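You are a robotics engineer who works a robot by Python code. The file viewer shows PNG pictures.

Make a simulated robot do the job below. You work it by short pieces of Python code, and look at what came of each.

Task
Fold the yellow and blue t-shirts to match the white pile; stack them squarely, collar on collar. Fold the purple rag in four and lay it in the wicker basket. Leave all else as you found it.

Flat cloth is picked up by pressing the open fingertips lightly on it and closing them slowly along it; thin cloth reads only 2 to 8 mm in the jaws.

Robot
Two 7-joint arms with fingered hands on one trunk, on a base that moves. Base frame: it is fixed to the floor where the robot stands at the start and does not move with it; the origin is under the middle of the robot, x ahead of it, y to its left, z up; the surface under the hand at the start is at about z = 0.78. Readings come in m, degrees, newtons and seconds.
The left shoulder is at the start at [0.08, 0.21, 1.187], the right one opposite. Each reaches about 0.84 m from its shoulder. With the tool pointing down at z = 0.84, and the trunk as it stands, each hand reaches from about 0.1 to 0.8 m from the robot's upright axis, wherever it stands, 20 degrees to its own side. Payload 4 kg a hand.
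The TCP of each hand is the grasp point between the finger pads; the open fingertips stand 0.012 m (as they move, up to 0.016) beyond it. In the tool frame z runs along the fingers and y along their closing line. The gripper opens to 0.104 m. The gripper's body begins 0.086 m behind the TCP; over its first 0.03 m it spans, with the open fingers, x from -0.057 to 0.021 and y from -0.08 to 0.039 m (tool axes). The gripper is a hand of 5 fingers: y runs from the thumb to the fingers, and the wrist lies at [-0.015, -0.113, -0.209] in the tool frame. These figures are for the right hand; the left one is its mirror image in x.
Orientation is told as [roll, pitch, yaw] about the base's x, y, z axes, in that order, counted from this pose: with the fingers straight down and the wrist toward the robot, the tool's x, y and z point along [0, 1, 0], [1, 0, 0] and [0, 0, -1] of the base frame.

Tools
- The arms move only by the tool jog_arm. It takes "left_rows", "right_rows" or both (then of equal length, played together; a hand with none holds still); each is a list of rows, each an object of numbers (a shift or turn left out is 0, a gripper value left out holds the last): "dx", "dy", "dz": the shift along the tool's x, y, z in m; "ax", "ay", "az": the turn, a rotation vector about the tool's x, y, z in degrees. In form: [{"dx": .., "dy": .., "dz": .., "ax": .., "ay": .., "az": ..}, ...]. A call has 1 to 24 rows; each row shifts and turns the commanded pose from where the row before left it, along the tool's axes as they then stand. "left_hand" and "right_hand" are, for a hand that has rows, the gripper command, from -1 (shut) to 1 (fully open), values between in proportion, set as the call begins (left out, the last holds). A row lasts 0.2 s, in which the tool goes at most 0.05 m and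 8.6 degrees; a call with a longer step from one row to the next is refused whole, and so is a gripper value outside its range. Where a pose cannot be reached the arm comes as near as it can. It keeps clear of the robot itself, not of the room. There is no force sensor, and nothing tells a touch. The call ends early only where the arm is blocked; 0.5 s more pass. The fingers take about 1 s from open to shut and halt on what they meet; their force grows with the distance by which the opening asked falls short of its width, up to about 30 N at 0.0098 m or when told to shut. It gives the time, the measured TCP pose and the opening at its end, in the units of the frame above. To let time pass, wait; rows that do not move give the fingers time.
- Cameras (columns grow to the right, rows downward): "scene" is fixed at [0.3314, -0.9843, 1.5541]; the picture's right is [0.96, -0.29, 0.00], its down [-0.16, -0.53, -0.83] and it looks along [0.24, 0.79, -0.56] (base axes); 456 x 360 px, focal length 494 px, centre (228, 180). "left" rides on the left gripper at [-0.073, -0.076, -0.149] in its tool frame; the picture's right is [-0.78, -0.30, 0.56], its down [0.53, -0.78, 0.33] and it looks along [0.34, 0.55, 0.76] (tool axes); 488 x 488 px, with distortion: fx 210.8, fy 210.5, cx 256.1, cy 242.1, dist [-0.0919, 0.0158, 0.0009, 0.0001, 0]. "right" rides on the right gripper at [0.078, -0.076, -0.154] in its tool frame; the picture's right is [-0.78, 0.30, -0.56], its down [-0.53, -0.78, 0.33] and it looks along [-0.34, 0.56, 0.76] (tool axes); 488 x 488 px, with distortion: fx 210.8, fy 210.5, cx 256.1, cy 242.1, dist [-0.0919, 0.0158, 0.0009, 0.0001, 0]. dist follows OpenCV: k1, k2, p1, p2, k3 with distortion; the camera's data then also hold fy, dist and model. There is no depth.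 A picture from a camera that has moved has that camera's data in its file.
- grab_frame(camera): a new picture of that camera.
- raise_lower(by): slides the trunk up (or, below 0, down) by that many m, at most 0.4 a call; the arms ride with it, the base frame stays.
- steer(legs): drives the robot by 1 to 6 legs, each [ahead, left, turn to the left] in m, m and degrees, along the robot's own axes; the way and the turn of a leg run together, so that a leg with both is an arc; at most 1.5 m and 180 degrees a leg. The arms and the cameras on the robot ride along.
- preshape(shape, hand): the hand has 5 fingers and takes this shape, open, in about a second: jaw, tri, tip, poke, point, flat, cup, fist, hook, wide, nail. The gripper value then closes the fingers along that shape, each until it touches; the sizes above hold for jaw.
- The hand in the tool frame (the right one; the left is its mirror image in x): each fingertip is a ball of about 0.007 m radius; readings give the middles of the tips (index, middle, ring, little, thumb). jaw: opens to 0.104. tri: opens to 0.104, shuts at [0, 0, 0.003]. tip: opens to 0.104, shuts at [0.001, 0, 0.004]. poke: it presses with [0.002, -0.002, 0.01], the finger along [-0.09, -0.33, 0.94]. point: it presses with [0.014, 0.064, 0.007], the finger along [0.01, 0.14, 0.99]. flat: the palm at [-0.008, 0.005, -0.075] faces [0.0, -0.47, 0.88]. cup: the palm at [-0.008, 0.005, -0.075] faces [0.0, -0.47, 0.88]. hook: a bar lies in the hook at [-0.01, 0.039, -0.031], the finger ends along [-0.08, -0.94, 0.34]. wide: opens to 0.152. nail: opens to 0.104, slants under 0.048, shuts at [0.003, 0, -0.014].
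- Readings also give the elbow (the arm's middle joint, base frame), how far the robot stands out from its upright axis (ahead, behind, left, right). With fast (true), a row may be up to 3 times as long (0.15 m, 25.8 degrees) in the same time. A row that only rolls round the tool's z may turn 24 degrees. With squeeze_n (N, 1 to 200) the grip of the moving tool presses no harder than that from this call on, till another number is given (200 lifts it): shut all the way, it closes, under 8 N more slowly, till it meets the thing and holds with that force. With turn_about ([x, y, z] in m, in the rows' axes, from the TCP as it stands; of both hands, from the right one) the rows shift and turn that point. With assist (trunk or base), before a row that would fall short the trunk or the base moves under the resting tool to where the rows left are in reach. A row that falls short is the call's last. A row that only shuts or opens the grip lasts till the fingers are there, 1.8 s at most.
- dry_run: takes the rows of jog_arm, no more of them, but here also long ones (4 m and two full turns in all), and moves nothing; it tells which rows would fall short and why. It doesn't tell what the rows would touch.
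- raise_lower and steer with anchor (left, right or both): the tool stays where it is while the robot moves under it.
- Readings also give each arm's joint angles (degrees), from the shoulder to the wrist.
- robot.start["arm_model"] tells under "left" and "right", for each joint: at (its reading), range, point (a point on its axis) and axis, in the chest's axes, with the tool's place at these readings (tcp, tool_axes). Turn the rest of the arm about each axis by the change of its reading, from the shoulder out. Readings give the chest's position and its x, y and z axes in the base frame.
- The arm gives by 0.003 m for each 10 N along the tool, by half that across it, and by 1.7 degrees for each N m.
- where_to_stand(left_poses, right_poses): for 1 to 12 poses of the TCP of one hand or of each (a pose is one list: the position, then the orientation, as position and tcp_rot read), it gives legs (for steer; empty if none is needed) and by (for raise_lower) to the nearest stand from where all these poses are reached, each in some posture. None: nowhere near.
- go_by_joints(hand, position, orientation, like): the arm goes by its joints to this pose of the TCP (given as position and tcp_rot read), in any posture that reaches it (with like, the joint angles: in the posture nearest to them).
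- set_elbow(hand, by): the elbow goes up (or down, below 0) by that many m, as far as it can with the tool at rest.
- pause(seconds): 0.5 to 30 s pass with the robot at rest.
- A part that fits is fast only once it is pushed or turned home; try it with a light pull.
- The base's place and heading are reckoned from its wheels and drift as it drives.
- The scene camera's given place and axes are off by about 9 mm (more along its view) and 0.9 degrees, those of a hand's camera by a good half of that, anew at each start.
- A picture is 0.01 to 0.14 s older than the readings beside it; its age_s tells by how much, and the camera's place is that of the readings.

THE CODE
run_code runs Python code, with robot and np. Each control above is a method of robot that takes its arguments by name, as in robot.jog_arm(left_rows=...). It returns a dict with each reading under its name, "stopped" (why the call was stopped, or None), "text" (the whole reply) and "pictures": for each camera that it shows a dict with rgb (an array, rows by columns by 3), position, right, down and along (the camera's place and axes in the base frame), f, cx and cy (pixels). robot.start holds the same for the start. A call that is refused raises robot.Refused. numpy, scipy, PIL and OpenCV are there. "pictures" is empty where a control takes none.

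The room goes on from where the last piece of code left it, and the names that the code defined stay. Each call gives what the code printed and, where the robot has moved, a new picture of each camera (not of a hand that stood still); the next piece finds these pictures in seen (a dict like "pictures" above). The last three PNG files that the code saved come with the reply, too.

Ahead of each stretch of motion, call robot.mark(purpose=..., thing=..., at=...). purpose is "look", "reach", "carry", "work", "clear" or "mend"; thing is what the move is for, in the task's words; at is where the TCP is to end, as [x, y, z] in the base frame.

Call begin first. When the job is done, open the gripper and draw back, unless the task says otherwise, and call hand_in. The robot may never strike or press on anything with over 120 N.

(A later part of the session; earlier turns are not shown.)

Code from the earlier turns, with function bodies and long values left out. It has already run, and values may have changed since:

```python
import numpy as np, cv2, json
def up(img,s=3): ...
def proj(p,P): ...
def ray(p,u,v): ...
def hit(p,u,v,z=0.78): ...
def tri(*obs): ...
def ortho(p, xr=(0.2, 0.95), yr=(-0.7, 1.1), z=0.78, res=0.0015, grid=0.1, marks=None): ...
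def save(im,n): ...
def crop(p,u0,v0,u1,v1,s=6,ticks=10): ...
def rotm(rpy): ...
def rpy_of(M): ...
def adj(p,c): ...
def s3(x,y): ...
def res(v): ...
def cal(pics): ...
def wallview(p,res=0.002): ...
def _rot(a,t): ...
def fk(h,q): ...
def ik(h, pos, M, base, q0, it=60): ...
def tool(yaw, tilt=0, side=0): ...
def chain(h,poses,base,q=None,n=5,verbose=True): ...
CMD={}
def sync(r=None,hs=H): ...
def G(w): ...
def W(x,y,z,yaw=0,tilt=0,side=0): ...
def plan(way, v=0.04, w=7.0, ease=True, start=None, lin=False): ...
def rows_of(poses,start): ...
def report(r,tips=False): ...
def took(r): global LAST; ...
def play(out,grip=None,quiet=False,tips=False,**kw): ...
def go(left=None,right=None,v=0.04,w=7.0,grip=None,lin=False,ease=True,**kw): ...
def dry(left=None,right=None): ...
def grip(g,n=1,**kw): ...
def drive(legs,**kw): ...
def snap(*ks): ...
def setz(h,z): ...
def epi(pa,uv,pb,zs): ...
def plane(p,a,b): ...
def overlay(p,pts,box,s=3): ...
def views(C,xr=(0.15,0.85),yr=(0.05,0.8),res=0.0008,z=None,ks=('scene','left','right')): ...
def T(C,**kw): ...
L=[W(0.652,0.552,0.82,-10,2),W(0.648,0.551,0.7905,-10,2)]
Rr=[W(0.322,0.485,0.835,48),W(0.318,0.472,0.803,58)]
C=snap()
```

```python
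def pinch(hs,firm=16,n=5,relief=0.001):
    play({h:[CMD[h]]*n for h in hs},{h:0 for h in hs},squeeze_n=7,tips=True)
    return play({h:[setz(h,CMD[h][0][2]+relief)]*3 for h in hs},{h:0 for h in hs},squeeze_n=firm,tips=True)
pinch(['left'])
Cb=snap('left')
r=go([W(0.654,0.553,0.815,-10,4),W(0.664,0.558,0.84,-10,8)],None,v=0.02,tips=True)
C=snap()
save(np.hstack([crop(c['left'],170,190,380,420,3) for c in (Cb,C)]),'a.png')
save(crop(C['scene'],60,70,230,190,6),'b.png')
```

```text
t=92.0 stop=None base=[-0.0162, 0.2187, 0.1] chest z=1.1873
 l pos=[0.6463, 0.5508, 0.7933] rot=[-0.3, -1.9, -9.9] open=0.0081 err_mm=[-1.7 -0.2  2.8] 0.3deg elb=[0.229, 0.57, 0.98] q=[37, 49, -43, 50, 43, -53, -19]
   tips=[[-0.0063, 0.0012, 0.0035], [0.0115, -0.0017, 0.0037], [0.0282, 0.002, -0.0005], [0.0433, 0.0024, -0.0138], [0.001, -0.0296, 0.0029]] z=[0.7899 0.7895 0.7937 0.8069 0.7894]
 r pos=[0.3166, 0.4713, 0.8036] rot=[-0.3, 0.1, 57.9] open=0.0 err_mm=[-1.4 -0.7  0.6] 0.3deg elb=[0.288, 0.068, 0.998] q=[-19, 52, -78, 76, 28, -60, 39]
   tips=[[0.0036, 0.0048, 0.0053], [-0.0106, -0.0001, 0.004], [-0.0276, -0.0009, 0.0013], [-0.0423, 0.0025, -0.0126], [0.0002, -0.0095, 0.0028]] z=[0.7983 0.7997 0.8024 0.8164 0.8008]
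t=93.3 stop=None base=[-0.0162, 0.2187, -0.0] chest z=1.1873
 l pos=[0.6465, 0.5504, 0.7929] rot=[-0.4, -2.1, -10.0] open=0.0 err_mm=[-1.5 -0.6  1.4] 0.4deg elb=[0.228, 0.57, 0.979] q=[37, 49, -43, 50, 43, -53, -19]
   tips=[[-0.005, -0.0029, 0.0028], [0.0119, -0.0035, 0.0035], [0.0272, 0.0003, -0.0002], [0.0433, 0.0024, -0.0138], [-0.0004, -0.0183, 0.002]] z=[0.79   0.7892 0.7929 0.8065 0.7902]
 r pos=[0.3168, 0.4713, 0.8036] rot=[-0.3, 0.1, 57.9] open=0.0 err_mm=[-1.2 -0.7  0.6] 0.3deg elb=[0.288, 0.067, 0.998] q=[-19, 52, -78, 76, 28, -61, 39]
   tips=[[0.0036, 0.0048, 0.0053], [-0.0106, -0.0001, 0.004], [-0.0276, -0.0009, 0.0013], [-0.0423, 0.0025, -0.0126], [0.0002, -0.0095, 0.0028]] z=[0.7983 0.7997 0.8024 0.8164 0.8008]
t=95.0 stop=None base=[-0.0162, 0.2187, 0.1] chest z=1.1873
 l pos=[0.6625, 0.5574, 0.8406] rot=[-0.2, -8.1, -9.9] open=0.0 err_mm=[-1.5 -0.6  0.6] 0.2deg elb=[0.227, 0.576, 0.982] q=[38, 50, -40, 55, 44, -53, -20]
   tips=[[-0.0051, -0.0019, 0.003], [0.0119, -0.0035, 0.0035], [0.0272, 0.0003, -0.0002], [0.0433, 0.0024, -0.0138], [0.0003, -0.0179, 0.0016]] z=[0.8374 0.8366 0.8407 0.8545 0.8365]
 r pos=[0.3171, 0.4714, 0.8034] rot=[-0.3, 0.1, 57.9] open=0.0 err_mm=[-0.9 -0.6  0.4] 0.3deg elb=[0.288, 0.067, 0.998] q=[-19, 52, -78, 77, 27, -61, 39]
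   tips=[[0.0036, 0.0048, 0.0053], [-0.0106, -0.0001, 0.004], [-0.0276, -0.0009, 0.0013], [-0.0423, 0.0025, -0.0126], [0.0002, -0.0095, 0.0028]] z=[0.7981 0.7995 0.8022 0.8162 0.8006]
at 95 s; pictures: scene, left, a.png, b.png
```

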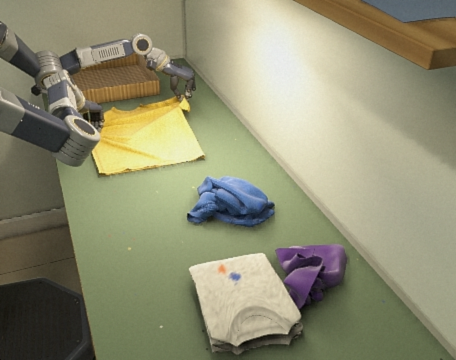

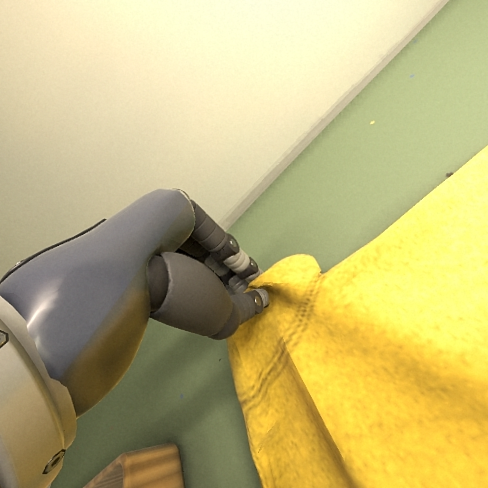

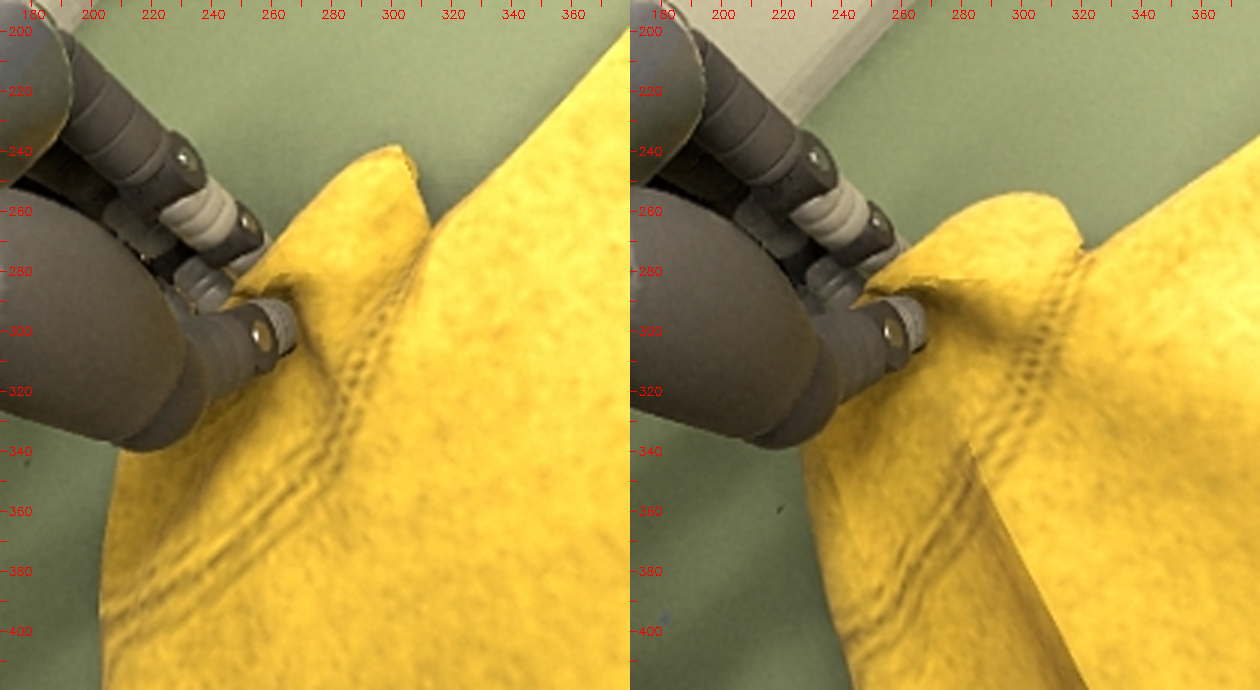

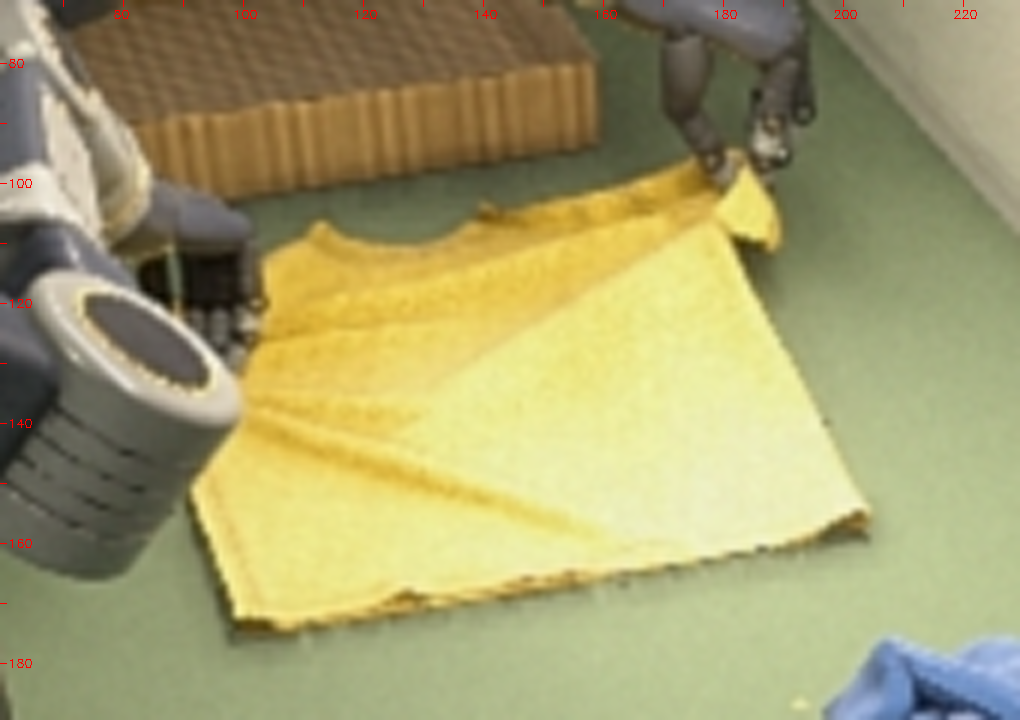

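```python
go([W(0.645,0.556,0.812,-10,4)],None,v=0.018,quiet=True)
robot.mark(purpose='reach',thing='yellow t-shirt hem',at=[0.62,0.27,0.792])
grip({'right':0.03},quiet=True)
r=go(None,[W(0.312,0.47,0.835,58),W(0.335,0.40,0.90,50),W(0.45,0.26,0.96,30)],v=[0.02,0.04,0.045])
C=snap(); views(C,ks=('scene','left','right'))
```

```text
t=99.9 stop=None base=[-0.0162, 0.2187, 0.1] chest z=1.1872
 l pos=[0.6431, 0.5557, 0.8124] rot=[-0.2, -4.1, -9.9] open=0.0 err_mm=[-1.9 -0.3  0.4] 0.2deg elb=[0.219, 0.577, 0.977] q=[40, 48, -43, 56, 43, -54, -18]
 r pos=[0.4491, 0.2599, 0.9612] rot=[-0.1, -0.2, 30.1] open=0.0307 err_mm=[-0.9 -0.1  1.2] 0.2deg elb=[0.304, -0.0711, 1.03] q=[14, 60, -67, 103, 37, -88, 39]
at 100 s; pictures: scene, right, left, v_scene.png, v_left.png, v_right.png
```

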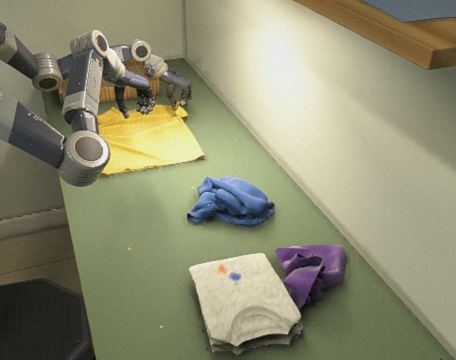

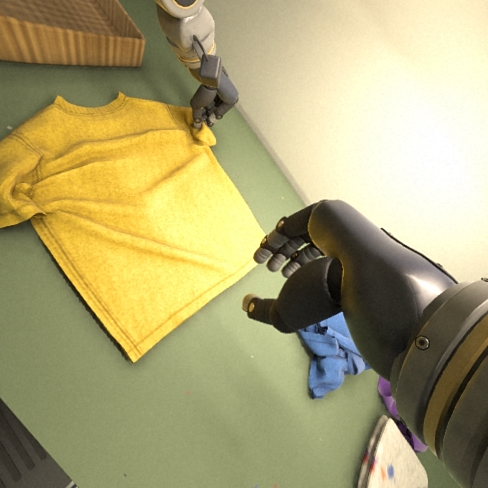

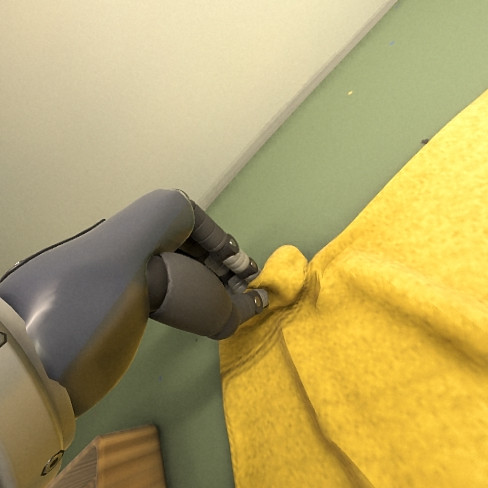

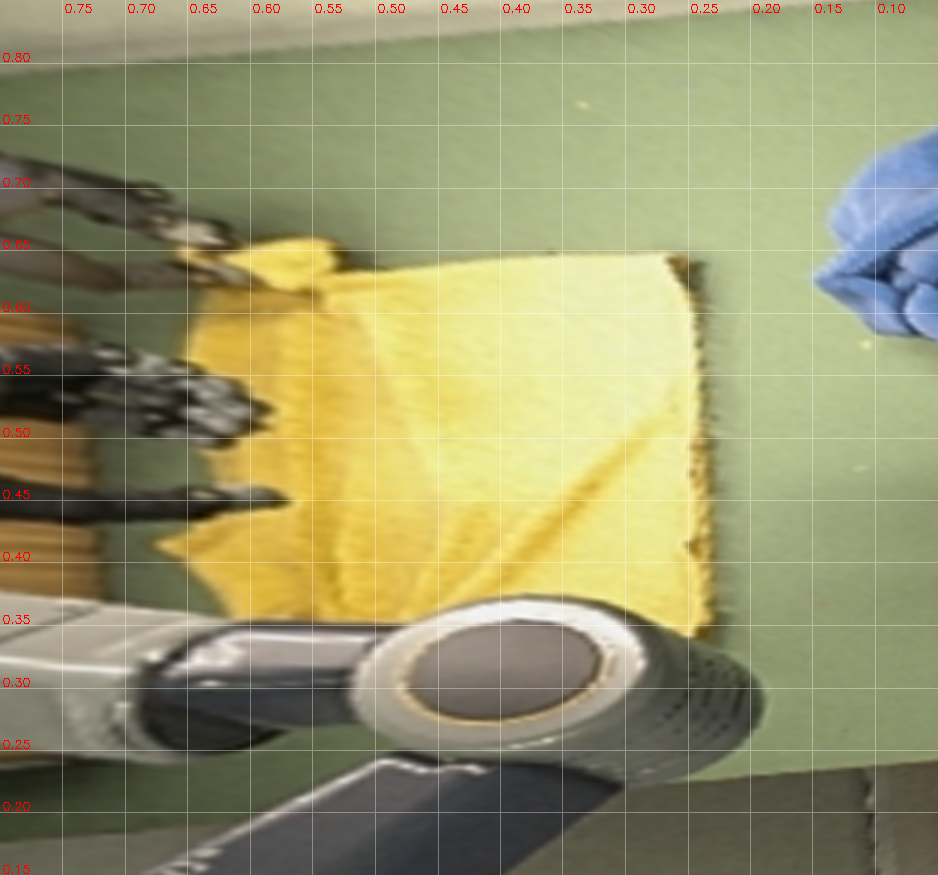

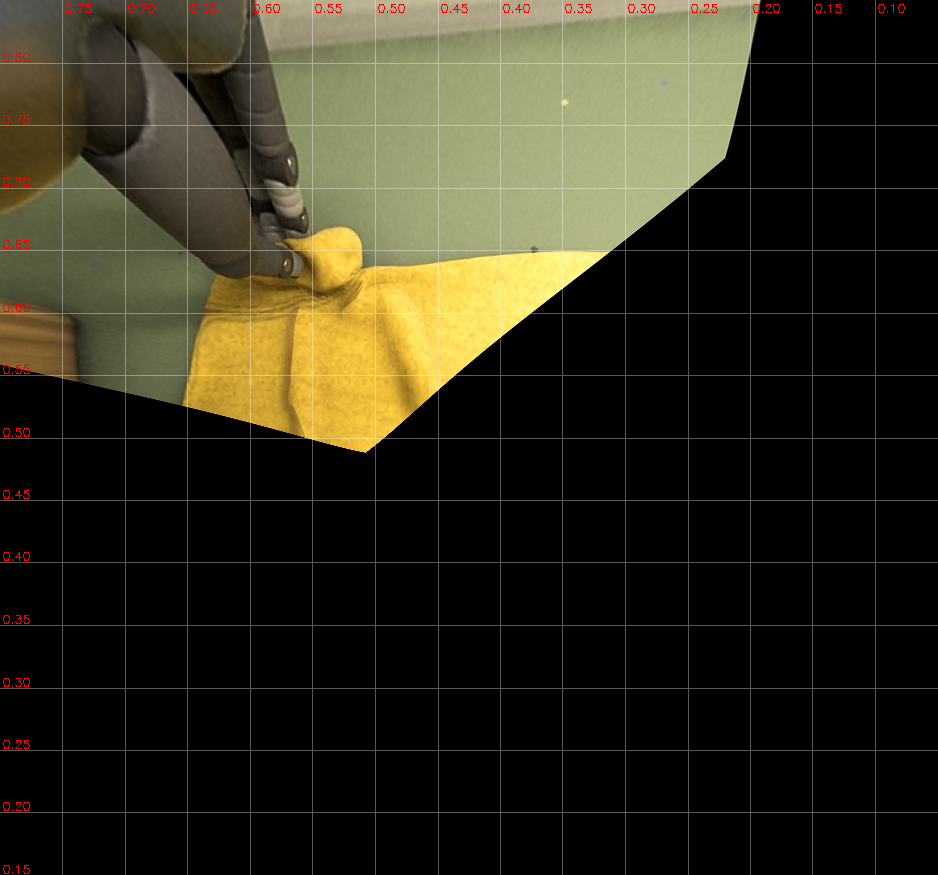

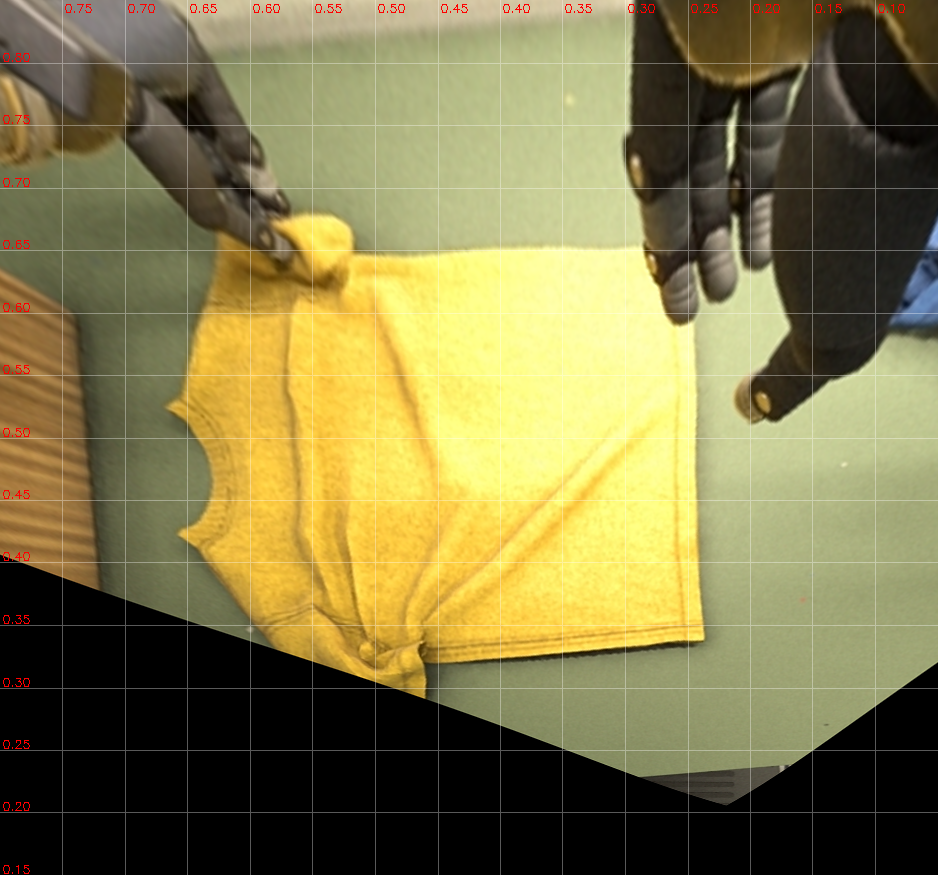

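```python
C9=C
Rr=[W(0.58,0.27,0.89,22),W(0.638,0.278,0.835,15,2)]
dry(None,Rr+[W(0.642,0.278,0.79,15,2)])
r=go(None,Rr,v=0.04,grip={'right':0.028})
C=snap()
save(crop(C['right'],130,150,380,400,4),'a.png')
save(crop(C['scene'],150,120,250,190,8),'b.png')
save(ortho(C['right'],z=0.787,xr=(0.54,0.72),yr=(0.18,0.42),res=0.0003,grid=0.02),'c.png')
```

```text
every row is in reach
right fingertips at the last pose, as now bent (base frame): [[0.661, 0.29, 0.788], [0.665, 0.273, 0.788], [0.67, 0.257, 0.792], [0.675, 0.244, 0.804], [0.619, 0.272, 0.787]]
t=101.8 stop=None base=[-0.0162, 0.2187, 0.1] chest z=1.188
 l pos=[0.6431, 0.5558, 0.8124] rot=[-0.2, -4.1, -9.9] open=0.0 err_mm=[-1.9 -0.2  0.4] 0.2deg elb=[0.218, 0.577, 0.977] q=[40, 48, -43, 56, 43, -54, -18]
 r pos=[0.6367, 0.2782, 0.836] rot=[-0.3, -1.8, 15.1] open=0.0289 err_mm=[-1.3  0.2  1. ] 0.4deg elb=[0.321, 0.008, 1.036] q=[-4, 61, -63, 48, 29, -56, 37]
at 102 s; pictures: scene, right, a.png, b.png, c.png
```

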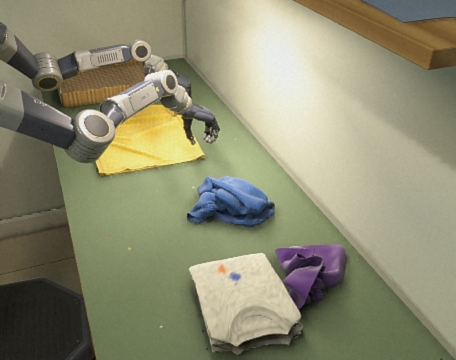

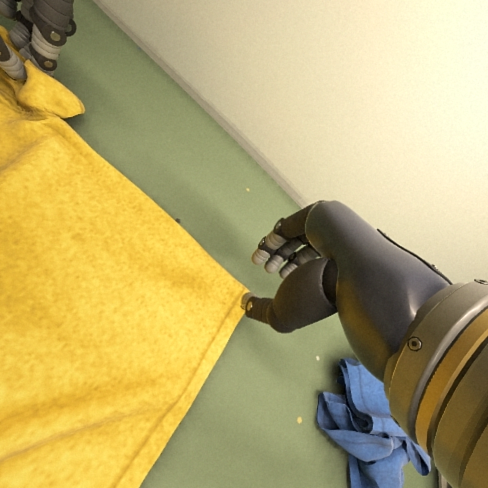

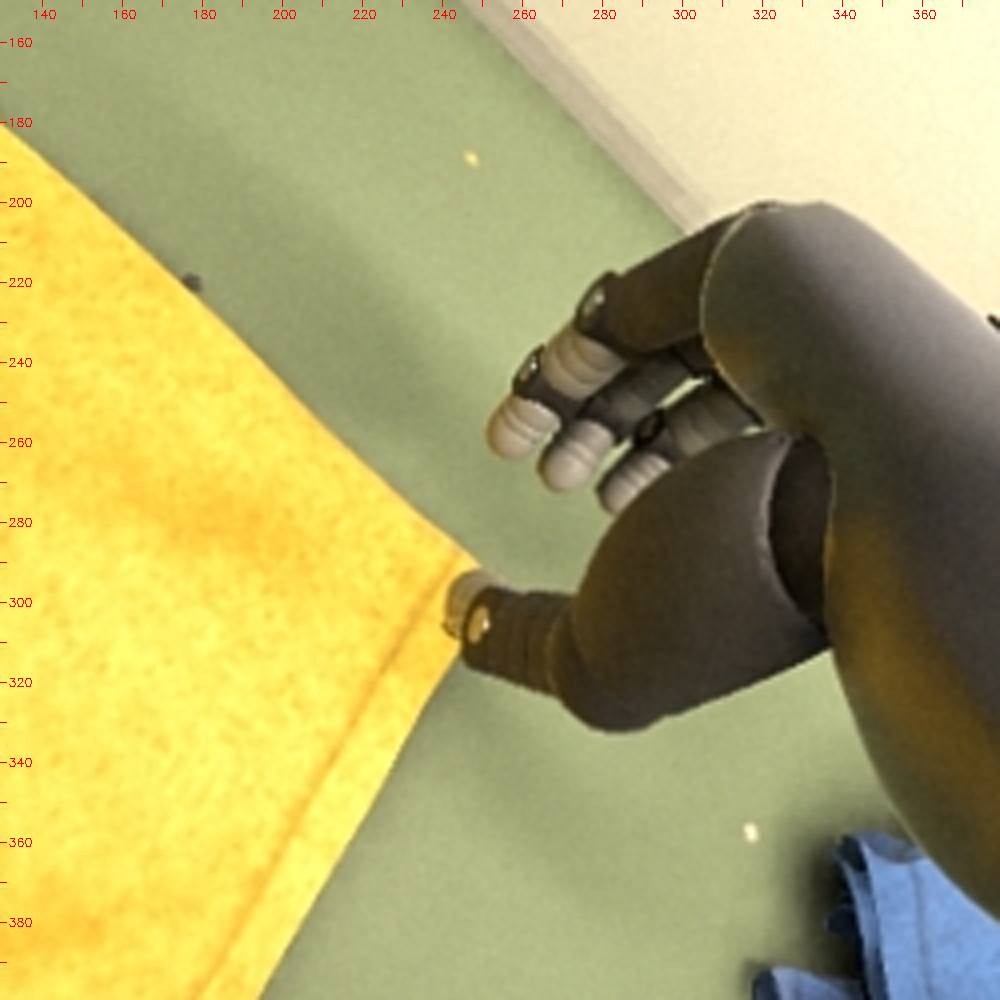

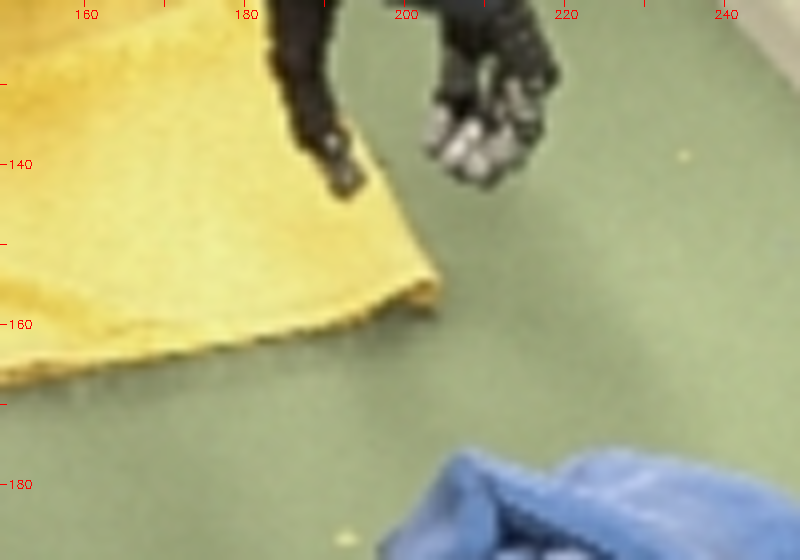

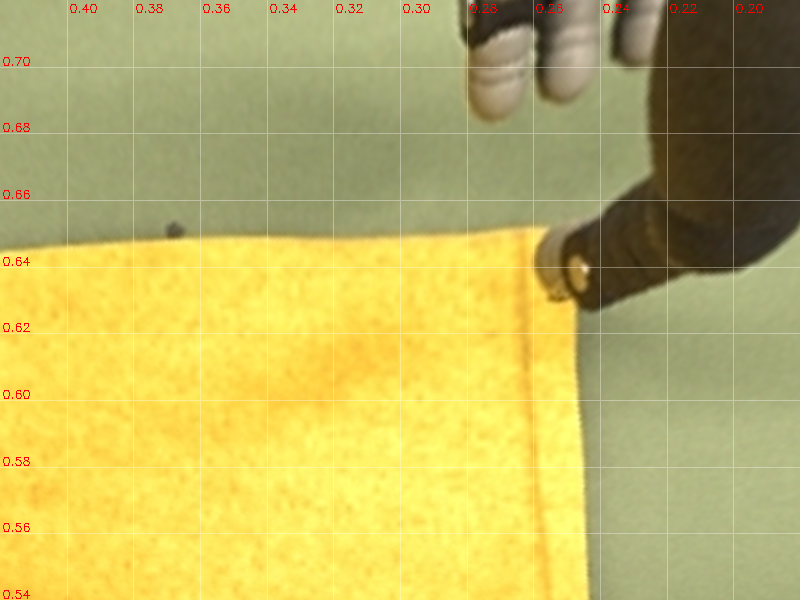

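```python
go(None,[W(0.642,0.280,0.7915,8,2)],v=0.018,tips=True)
Cb=snap('right')
robot.mark(purpose='work',thing='yellow t-shirt far side',at=[0.52,0.275,0.80])
pinch(['right'])
C=snap()
save(np.hstack([crop(c['right'],170,190,380,420,3) for c in (Cb,C)]),'a.png')
save(crop(C['scene'],150,120,250,190,8),'b.png')
```

```text
t=102.9 stop=None base=[-0.0162, 0.2187, 0.1] chest z=1.1873
 l pos=[0.643, 0.5558, 0.8127] rot=[-0.2, -4.1, -9.9] open=0.0 err_mm=[-2.  -0.2  0.7] 0.2deg elb=[0.219, 0.577, 0.977] q=[40, 48, -43, 56, 43, -54, -18]
   tips=[[-0.0051, -0.0019, 0.003], [0.0119, -0.0035, 0.0035], [0.0272, 0.0003, -0.0002], [0.0433, 0.0024, -0.0138], [0.0003, -0.0179, 0.0016]] z=[0.8096 0.8089 0.8128 0.8265 0.8098]
 r pos=[0.641, 0.2797, 0.7932] rot=[-0.3, -1.9, 8.0] open=0.0292 err_mm=[-1.  -0.3  1.7] 0.3deg elb=[0.317, 0.029, 1.03] q=[-8, 60, -64, 40, 24, -52, 48]
   tips=[[0.0069, 0.0214, 0.0035], [-0.0113, 0.0208, 0.003], [-0.027, 0.0222, 0.0002], [-0.0415, 0.024, -0.0122], [-0.0003, -0.0215, 0.0027]] z=[0.7904 0.791  0.7939 0.8064 0.7898]
t=104.8 stop=None base=[-0.0162, 0.2187, 0.1] chest z=1.1873
 l pos=[0.643, 0.5557, 0.8124] rot=[-0.2, -4.1, -9.9] open=0.0 err_mm=[-2.  -0.3  0.4] 0.2deg elb=[0.219, 0.577, 0.977] q=[40, 48, -43, 56, 43, -54, -18]
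   tips=[[-0.0051, -0.0019, 0.003], [0.0119, -0.0035, 0.0035], [0.0272, 0.0003, -0.0002], [0.0433, 0.0024, -0.0138], [0.0003, -0.0179, 0.0016]] z=[0.8093 0.8086 0.8125 0.8262 0.8095]
 r pos=[0.641, 0.28, 0.7939] rot=[-0.3, -1.9, 8.0] open=0.0 err_mm=[-1.   0.   2.4] 0.3deg elb=[0.317, 0.029, 1.031] q=[-8, 60, -64, 40, 24, -52, 48]
   tips=[[0.0067, 0.0021, 0.004], [-0.0115, 0.0023, 0.0052], [-0.0274, 0.0006, 0.0007], [-0.0426, 0.0011, -0.0117], [0.0001, -0.0086, 0.0044]] z=[0.7899 0.7888 0.7934 0.8059 0.7892]
t=105.6 stop=None base=[-0.0162, 0.2187, 0.1] chest z=1.1873
 l pos=[0.6432, 0.5557, 0.8124] rot=[-0.2, -4.1, -9.9] open=0.0 err_mm=[-1.8 -0.3  0.4] 0.2deg elb=[0.219, 0.577, 0.977] q=[40, 48, -43, 56, 43, -54, -18]
   tips=[[-0.0051, -0.0019, 0.003], [0.0119, -0.0035, 0.0035], [0.0272, 0.0003, -0.0002], [0.0433, 0.0024, -0.0138], [0.0003, -0.0179, 0.0016]] z=[0.8093 0.8086 0.8125 0.8262 0.8095]
 r pos=[0.6411, 0.2798, 0.7939] rot=[-0.4, -1.9, 8.0] open=0.0 err_mm=[-0.9 -0.2  1.4] 0.4deg elb=[0.317, 0.029, 1.031] q=[-8, 60, -64, 40, 24, -52, 48]
   tips=[[0.0081, -0.0011, 0.0016], [-0.0118, 0.0007, 0.0043], [-0.0274, 0.0006, 0.0007], [-0.0426, 0.0011, -0.0117], [-0.0007, -0.0091, 0.0041]] z=[0.7922 0.7897 0.7934 0.8059 0.7895]
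at 107 s; pictures: scene, right, a.png, b.png
```

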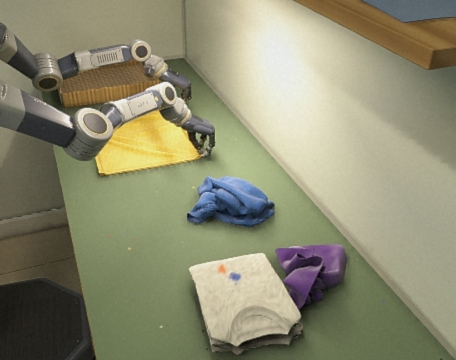

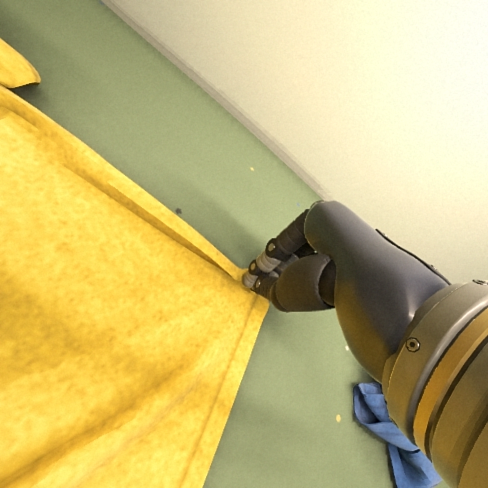

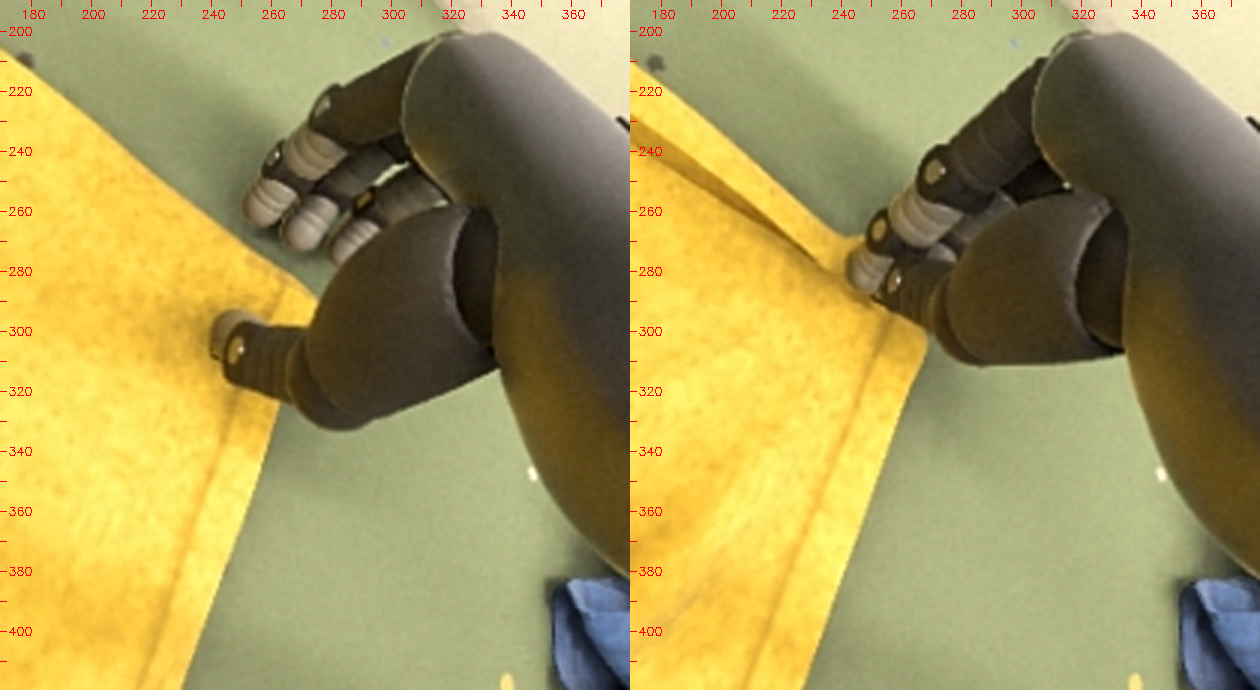

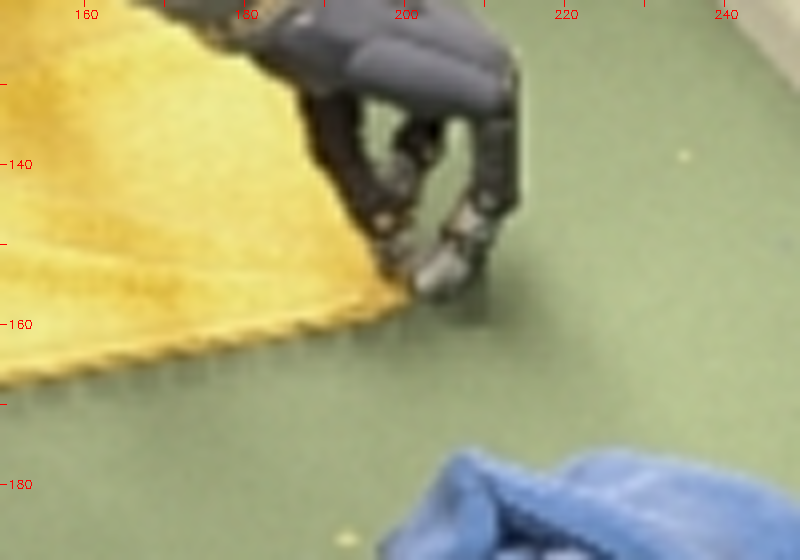

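```python
L=[W(0.622,0.559,0.845,-10,10),W(0.565,0.558,0.862,-10,20),W(0.515,0.555,0.84,-10,28),W(0.494,0.553,0.814,-10,30)]
Rr=[W(0.625,0.279,0.818,8,10),W(0.585,0.277,0.83,8,20),W(0.552,0.275,0.82,8,28),W(0.536,0.274,0.805,8,32)]
dry(L,Rr)
r=go(L,Rr,v=0.018,w=4,squeeze_n=11,tips=True)
C=snap()
save(crop(C['scene'],60,70,230,190,6),'a.png')
save(np.hstack([crop(C['left'],170,100,488,420,2),crop(C['right'],60,100,380,420,2)]),'b.png')
```

```text
every row is in reach
left fingertips at the last pose, as now bent (base frame): [[0.491, 0.548, 0.811], [0.493, 0.565, 0.81], [0.497, 0.58, 0.814], [0.495, 0.596, 0.826], [0.479, 0.555, 0.804]]
right fingertips at the last pose, as now bent (base frame): [[0.531, 0.281, 0.802], [0.544, 0.263, 0.804], [0.539, 0.246, 0.805], [0.535, 0.232, 0.817], [0.535, 0.271, 0.803]]
t=109.8 stop=None base=[-0.0162, 0.2187, 0.1] chest z=1.1871
 l pos=[0.4921, 0.5523, 0.8146] rot=[-0.3, -29.7, -9.6] open=0.0 err_mm=[-1.9 -0.7  0.6] 0.5deg elb=[0.05, 0.433, 0.887] q=[74, 3, -38, 94, 56, -53, -61]
   tips=[[-0.0046, -0.0011, 0.0029], [0.0107, -0.0015, 0.0036], [0.0272, 0.0003, -0.0002], [0.0433, 0.0024, -0.0138], [0.0006, -0.015, 0.0024]] z=[0.8116 0.8107 0.8148 0.8276 0.8051]
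 r pos=[0.5343, 0.2735, 0.8057] rot=[-0.1, -31.8, 8.1] open=0.0 err_mm=[-1.7 -0.5  0.7] 0.2deg elb=[0.216, -0.049, 0.936] q=[14, 34, -84, 80, -35, -58, 83]
   tips=[[0.0048, -0.0027, 0.0018], [-0.0109, 0.0073, 0.0066], [-0.0274, 0.0006, 0.0007], [-0.0426, 0.0011, -0.0117], [-0.0039, 0.0003, 0.0012]] z=[0.8027 0.804  0.8055 0.8163 0.8048]
at 111 s; pictures: scene, right, left, a.png, b.png
```

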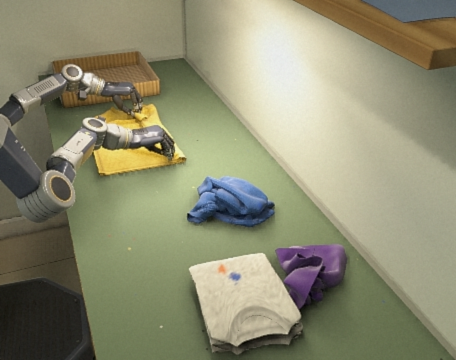

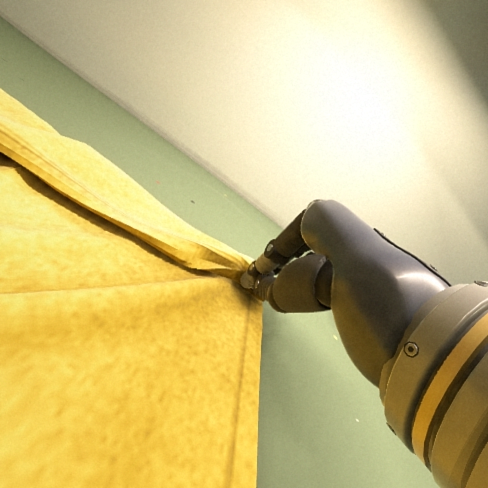

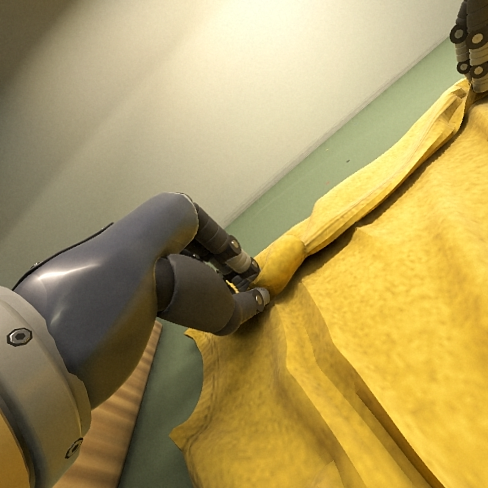

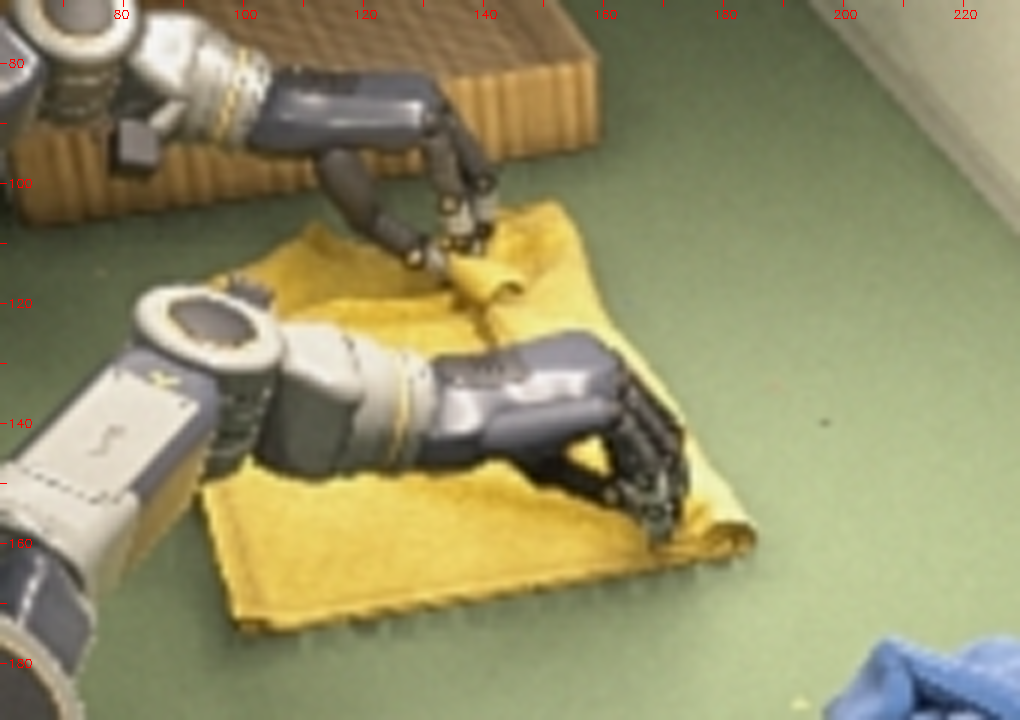

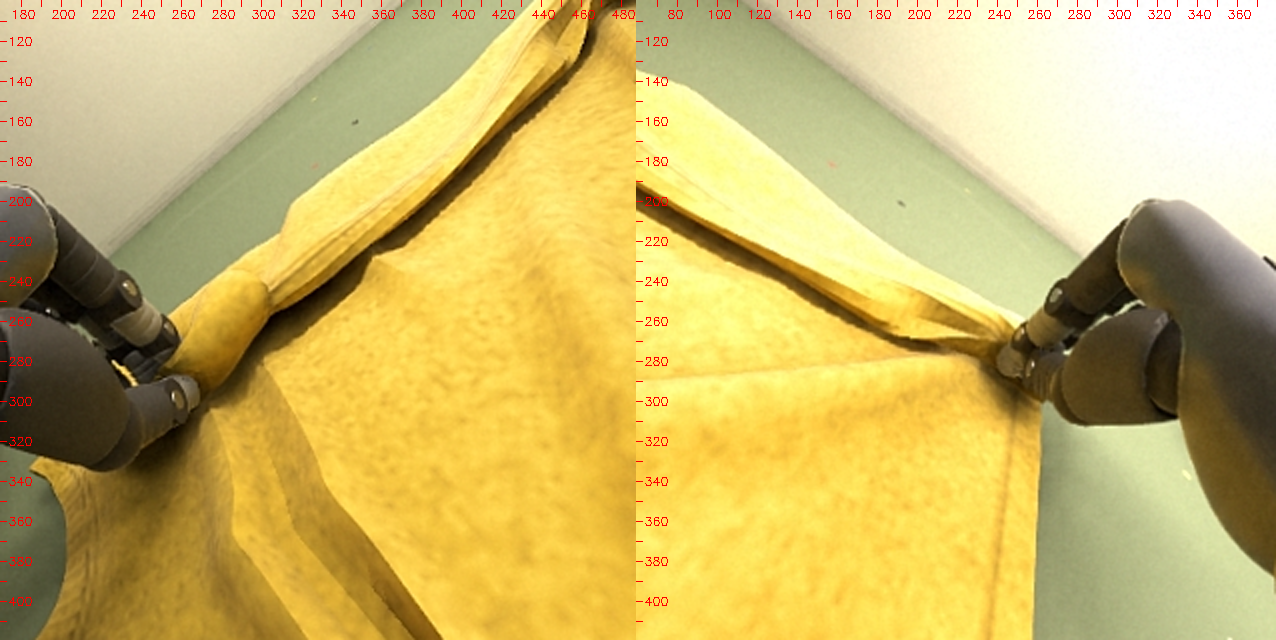

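```python
C10=C
save(ortho(C['scene'],z=0.792,xr=(0.25,0.7),yr=(0.2,0.75),res=0.0006,grid=0.05),'a.png')
```

```text
at 111 s; pictures: a.png
```

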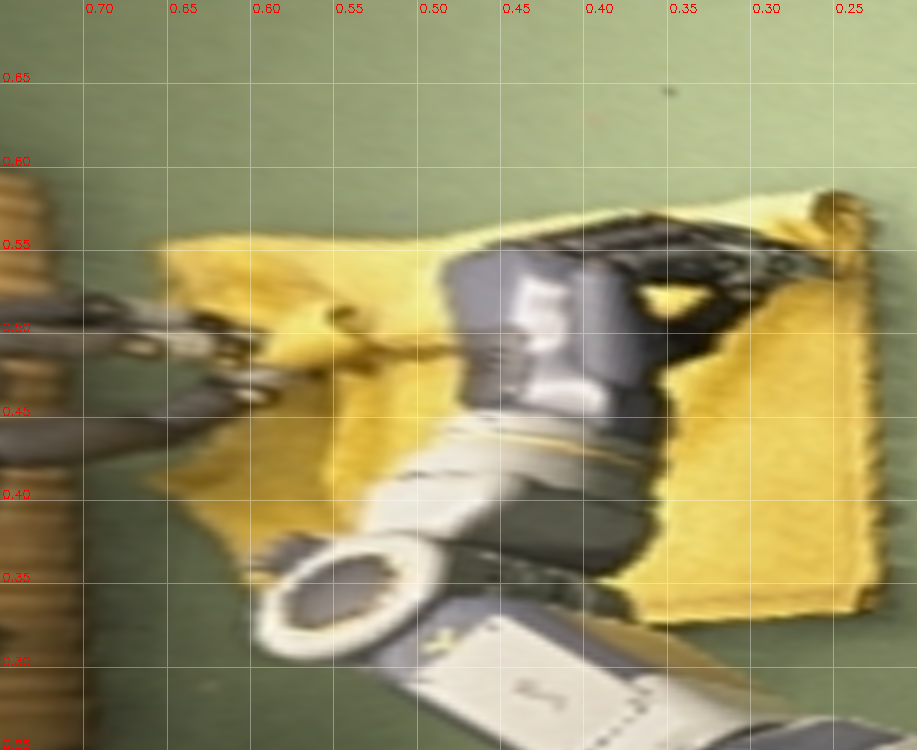

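```python
go([W(0.493,0.553,0.810,-10,28)],[W(0.527,0.274,0.802,8,30)],v=0.01,quiet=True)
robot.mark(purpose='clear',thing='yellow t-shirt far side',at=[0.40,0.56,0.92])
grip({'left':0.025,'right':0.02},quiet=True)
L=[W(0.472,0.553,0.822,-10,26),W(0.44,0.56,0.87,-12,18),W(0.37,0.575,0.93,-20,5)]
Rr=[W(0.508,0.274,0.812,8,28),W(0.47,0.272,0.86,12,18),W(0.39,0.27,0.93,25,5)]
r=go(L,Rr,v=[0.015,0.03,0.04])
C=snap(); views(C,ks=('scene','left','right'),xr=(0.18,0.72),yr=(0.15,0.75),res=0.0006)
```

```text
t=115.1 stop=None base=[-0.0163, 0.2187, 0.1] chest z=1.1875
 l pos=[0.3687, 0.5753, 0.93] rot=[0.1, -5.1, -20.3] open=0.0241 err_mm=[-1.3  0.3  0. ] 0.3deg elb=[0.07, 0.537, 0.907] q=[80, 24, -37, 117, 52, -102, -35]
 r pos=[0.3884, 0.2695, 0.931] rot=[-0.2, -5.1, 25.2] open=0.0181 err_mm=[-1.6 -0.5  1. ] 0.3deg elb=[0.26, -0.056, 0.972] q=[13, 45, -72, 115, 16, -93, 48]
at 115 s; pictures: scene, right, left, v_scene.png, v_left.png, v_right.png
```

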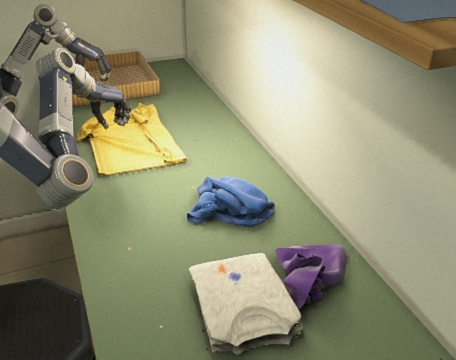

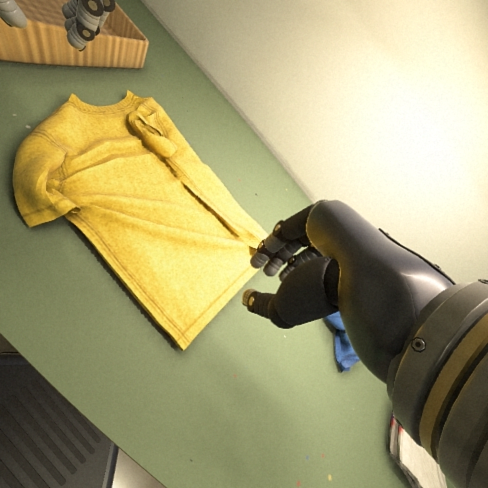

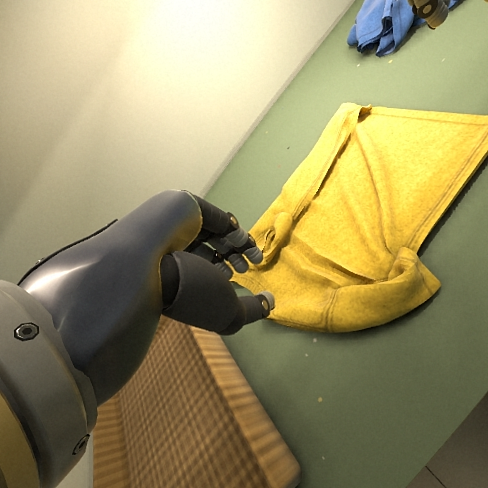

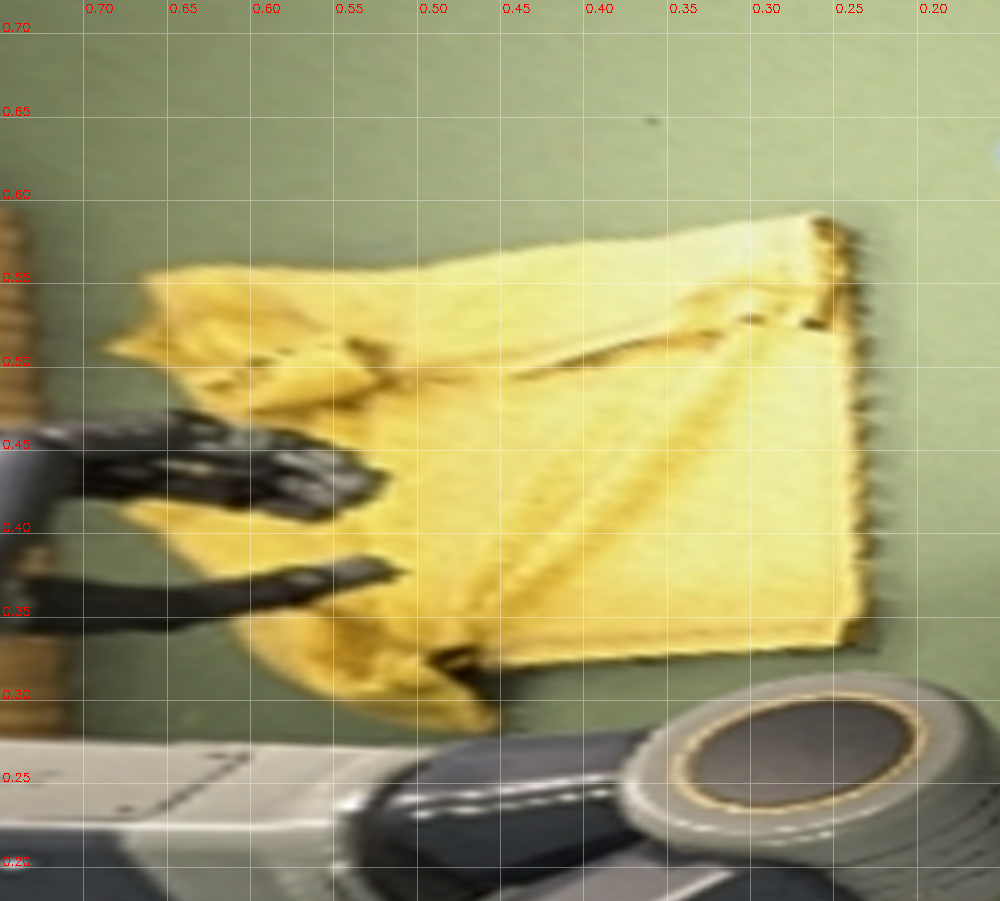

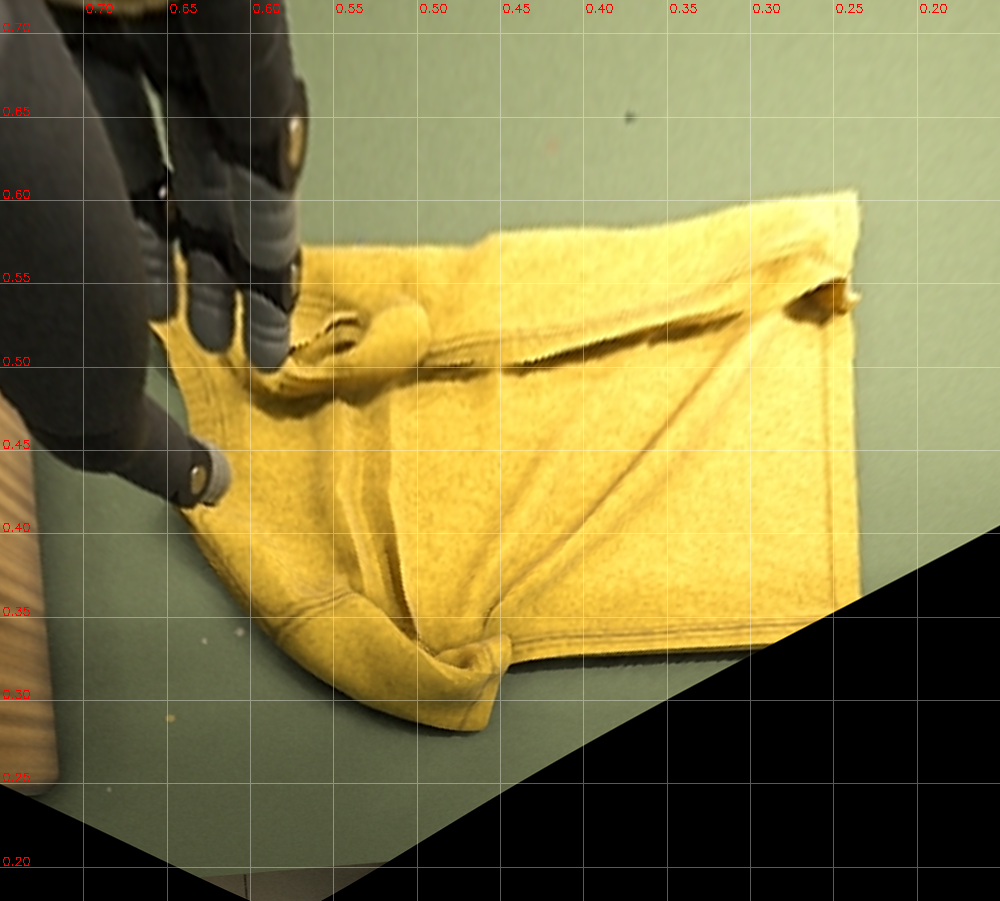

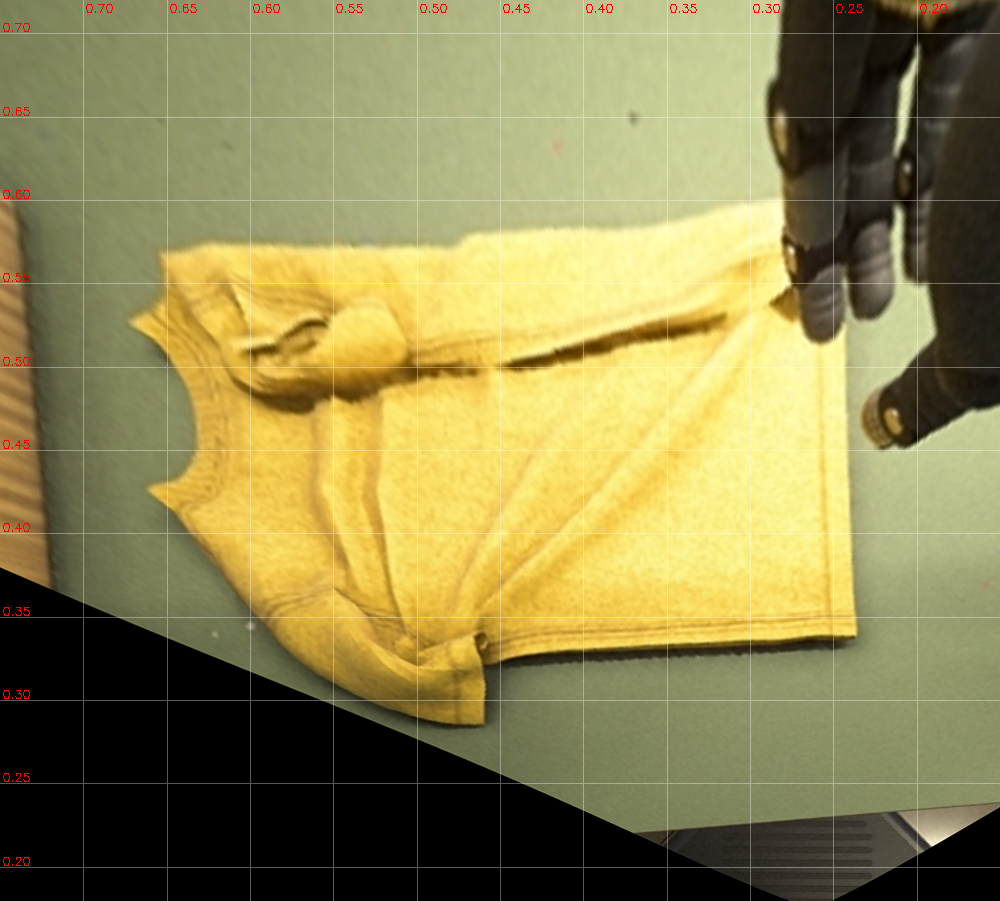

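```python
C11=C
save(crop(C['left'],290,200,460,345,6),'a.png')
save(crop(C['right'],0,80,200,240,6),'b.png')
save(crop(C['scene'],70,95,190,150,9),'c.png')
```

```text
at 115 s; pictures: a.png, b.png, c.png
```

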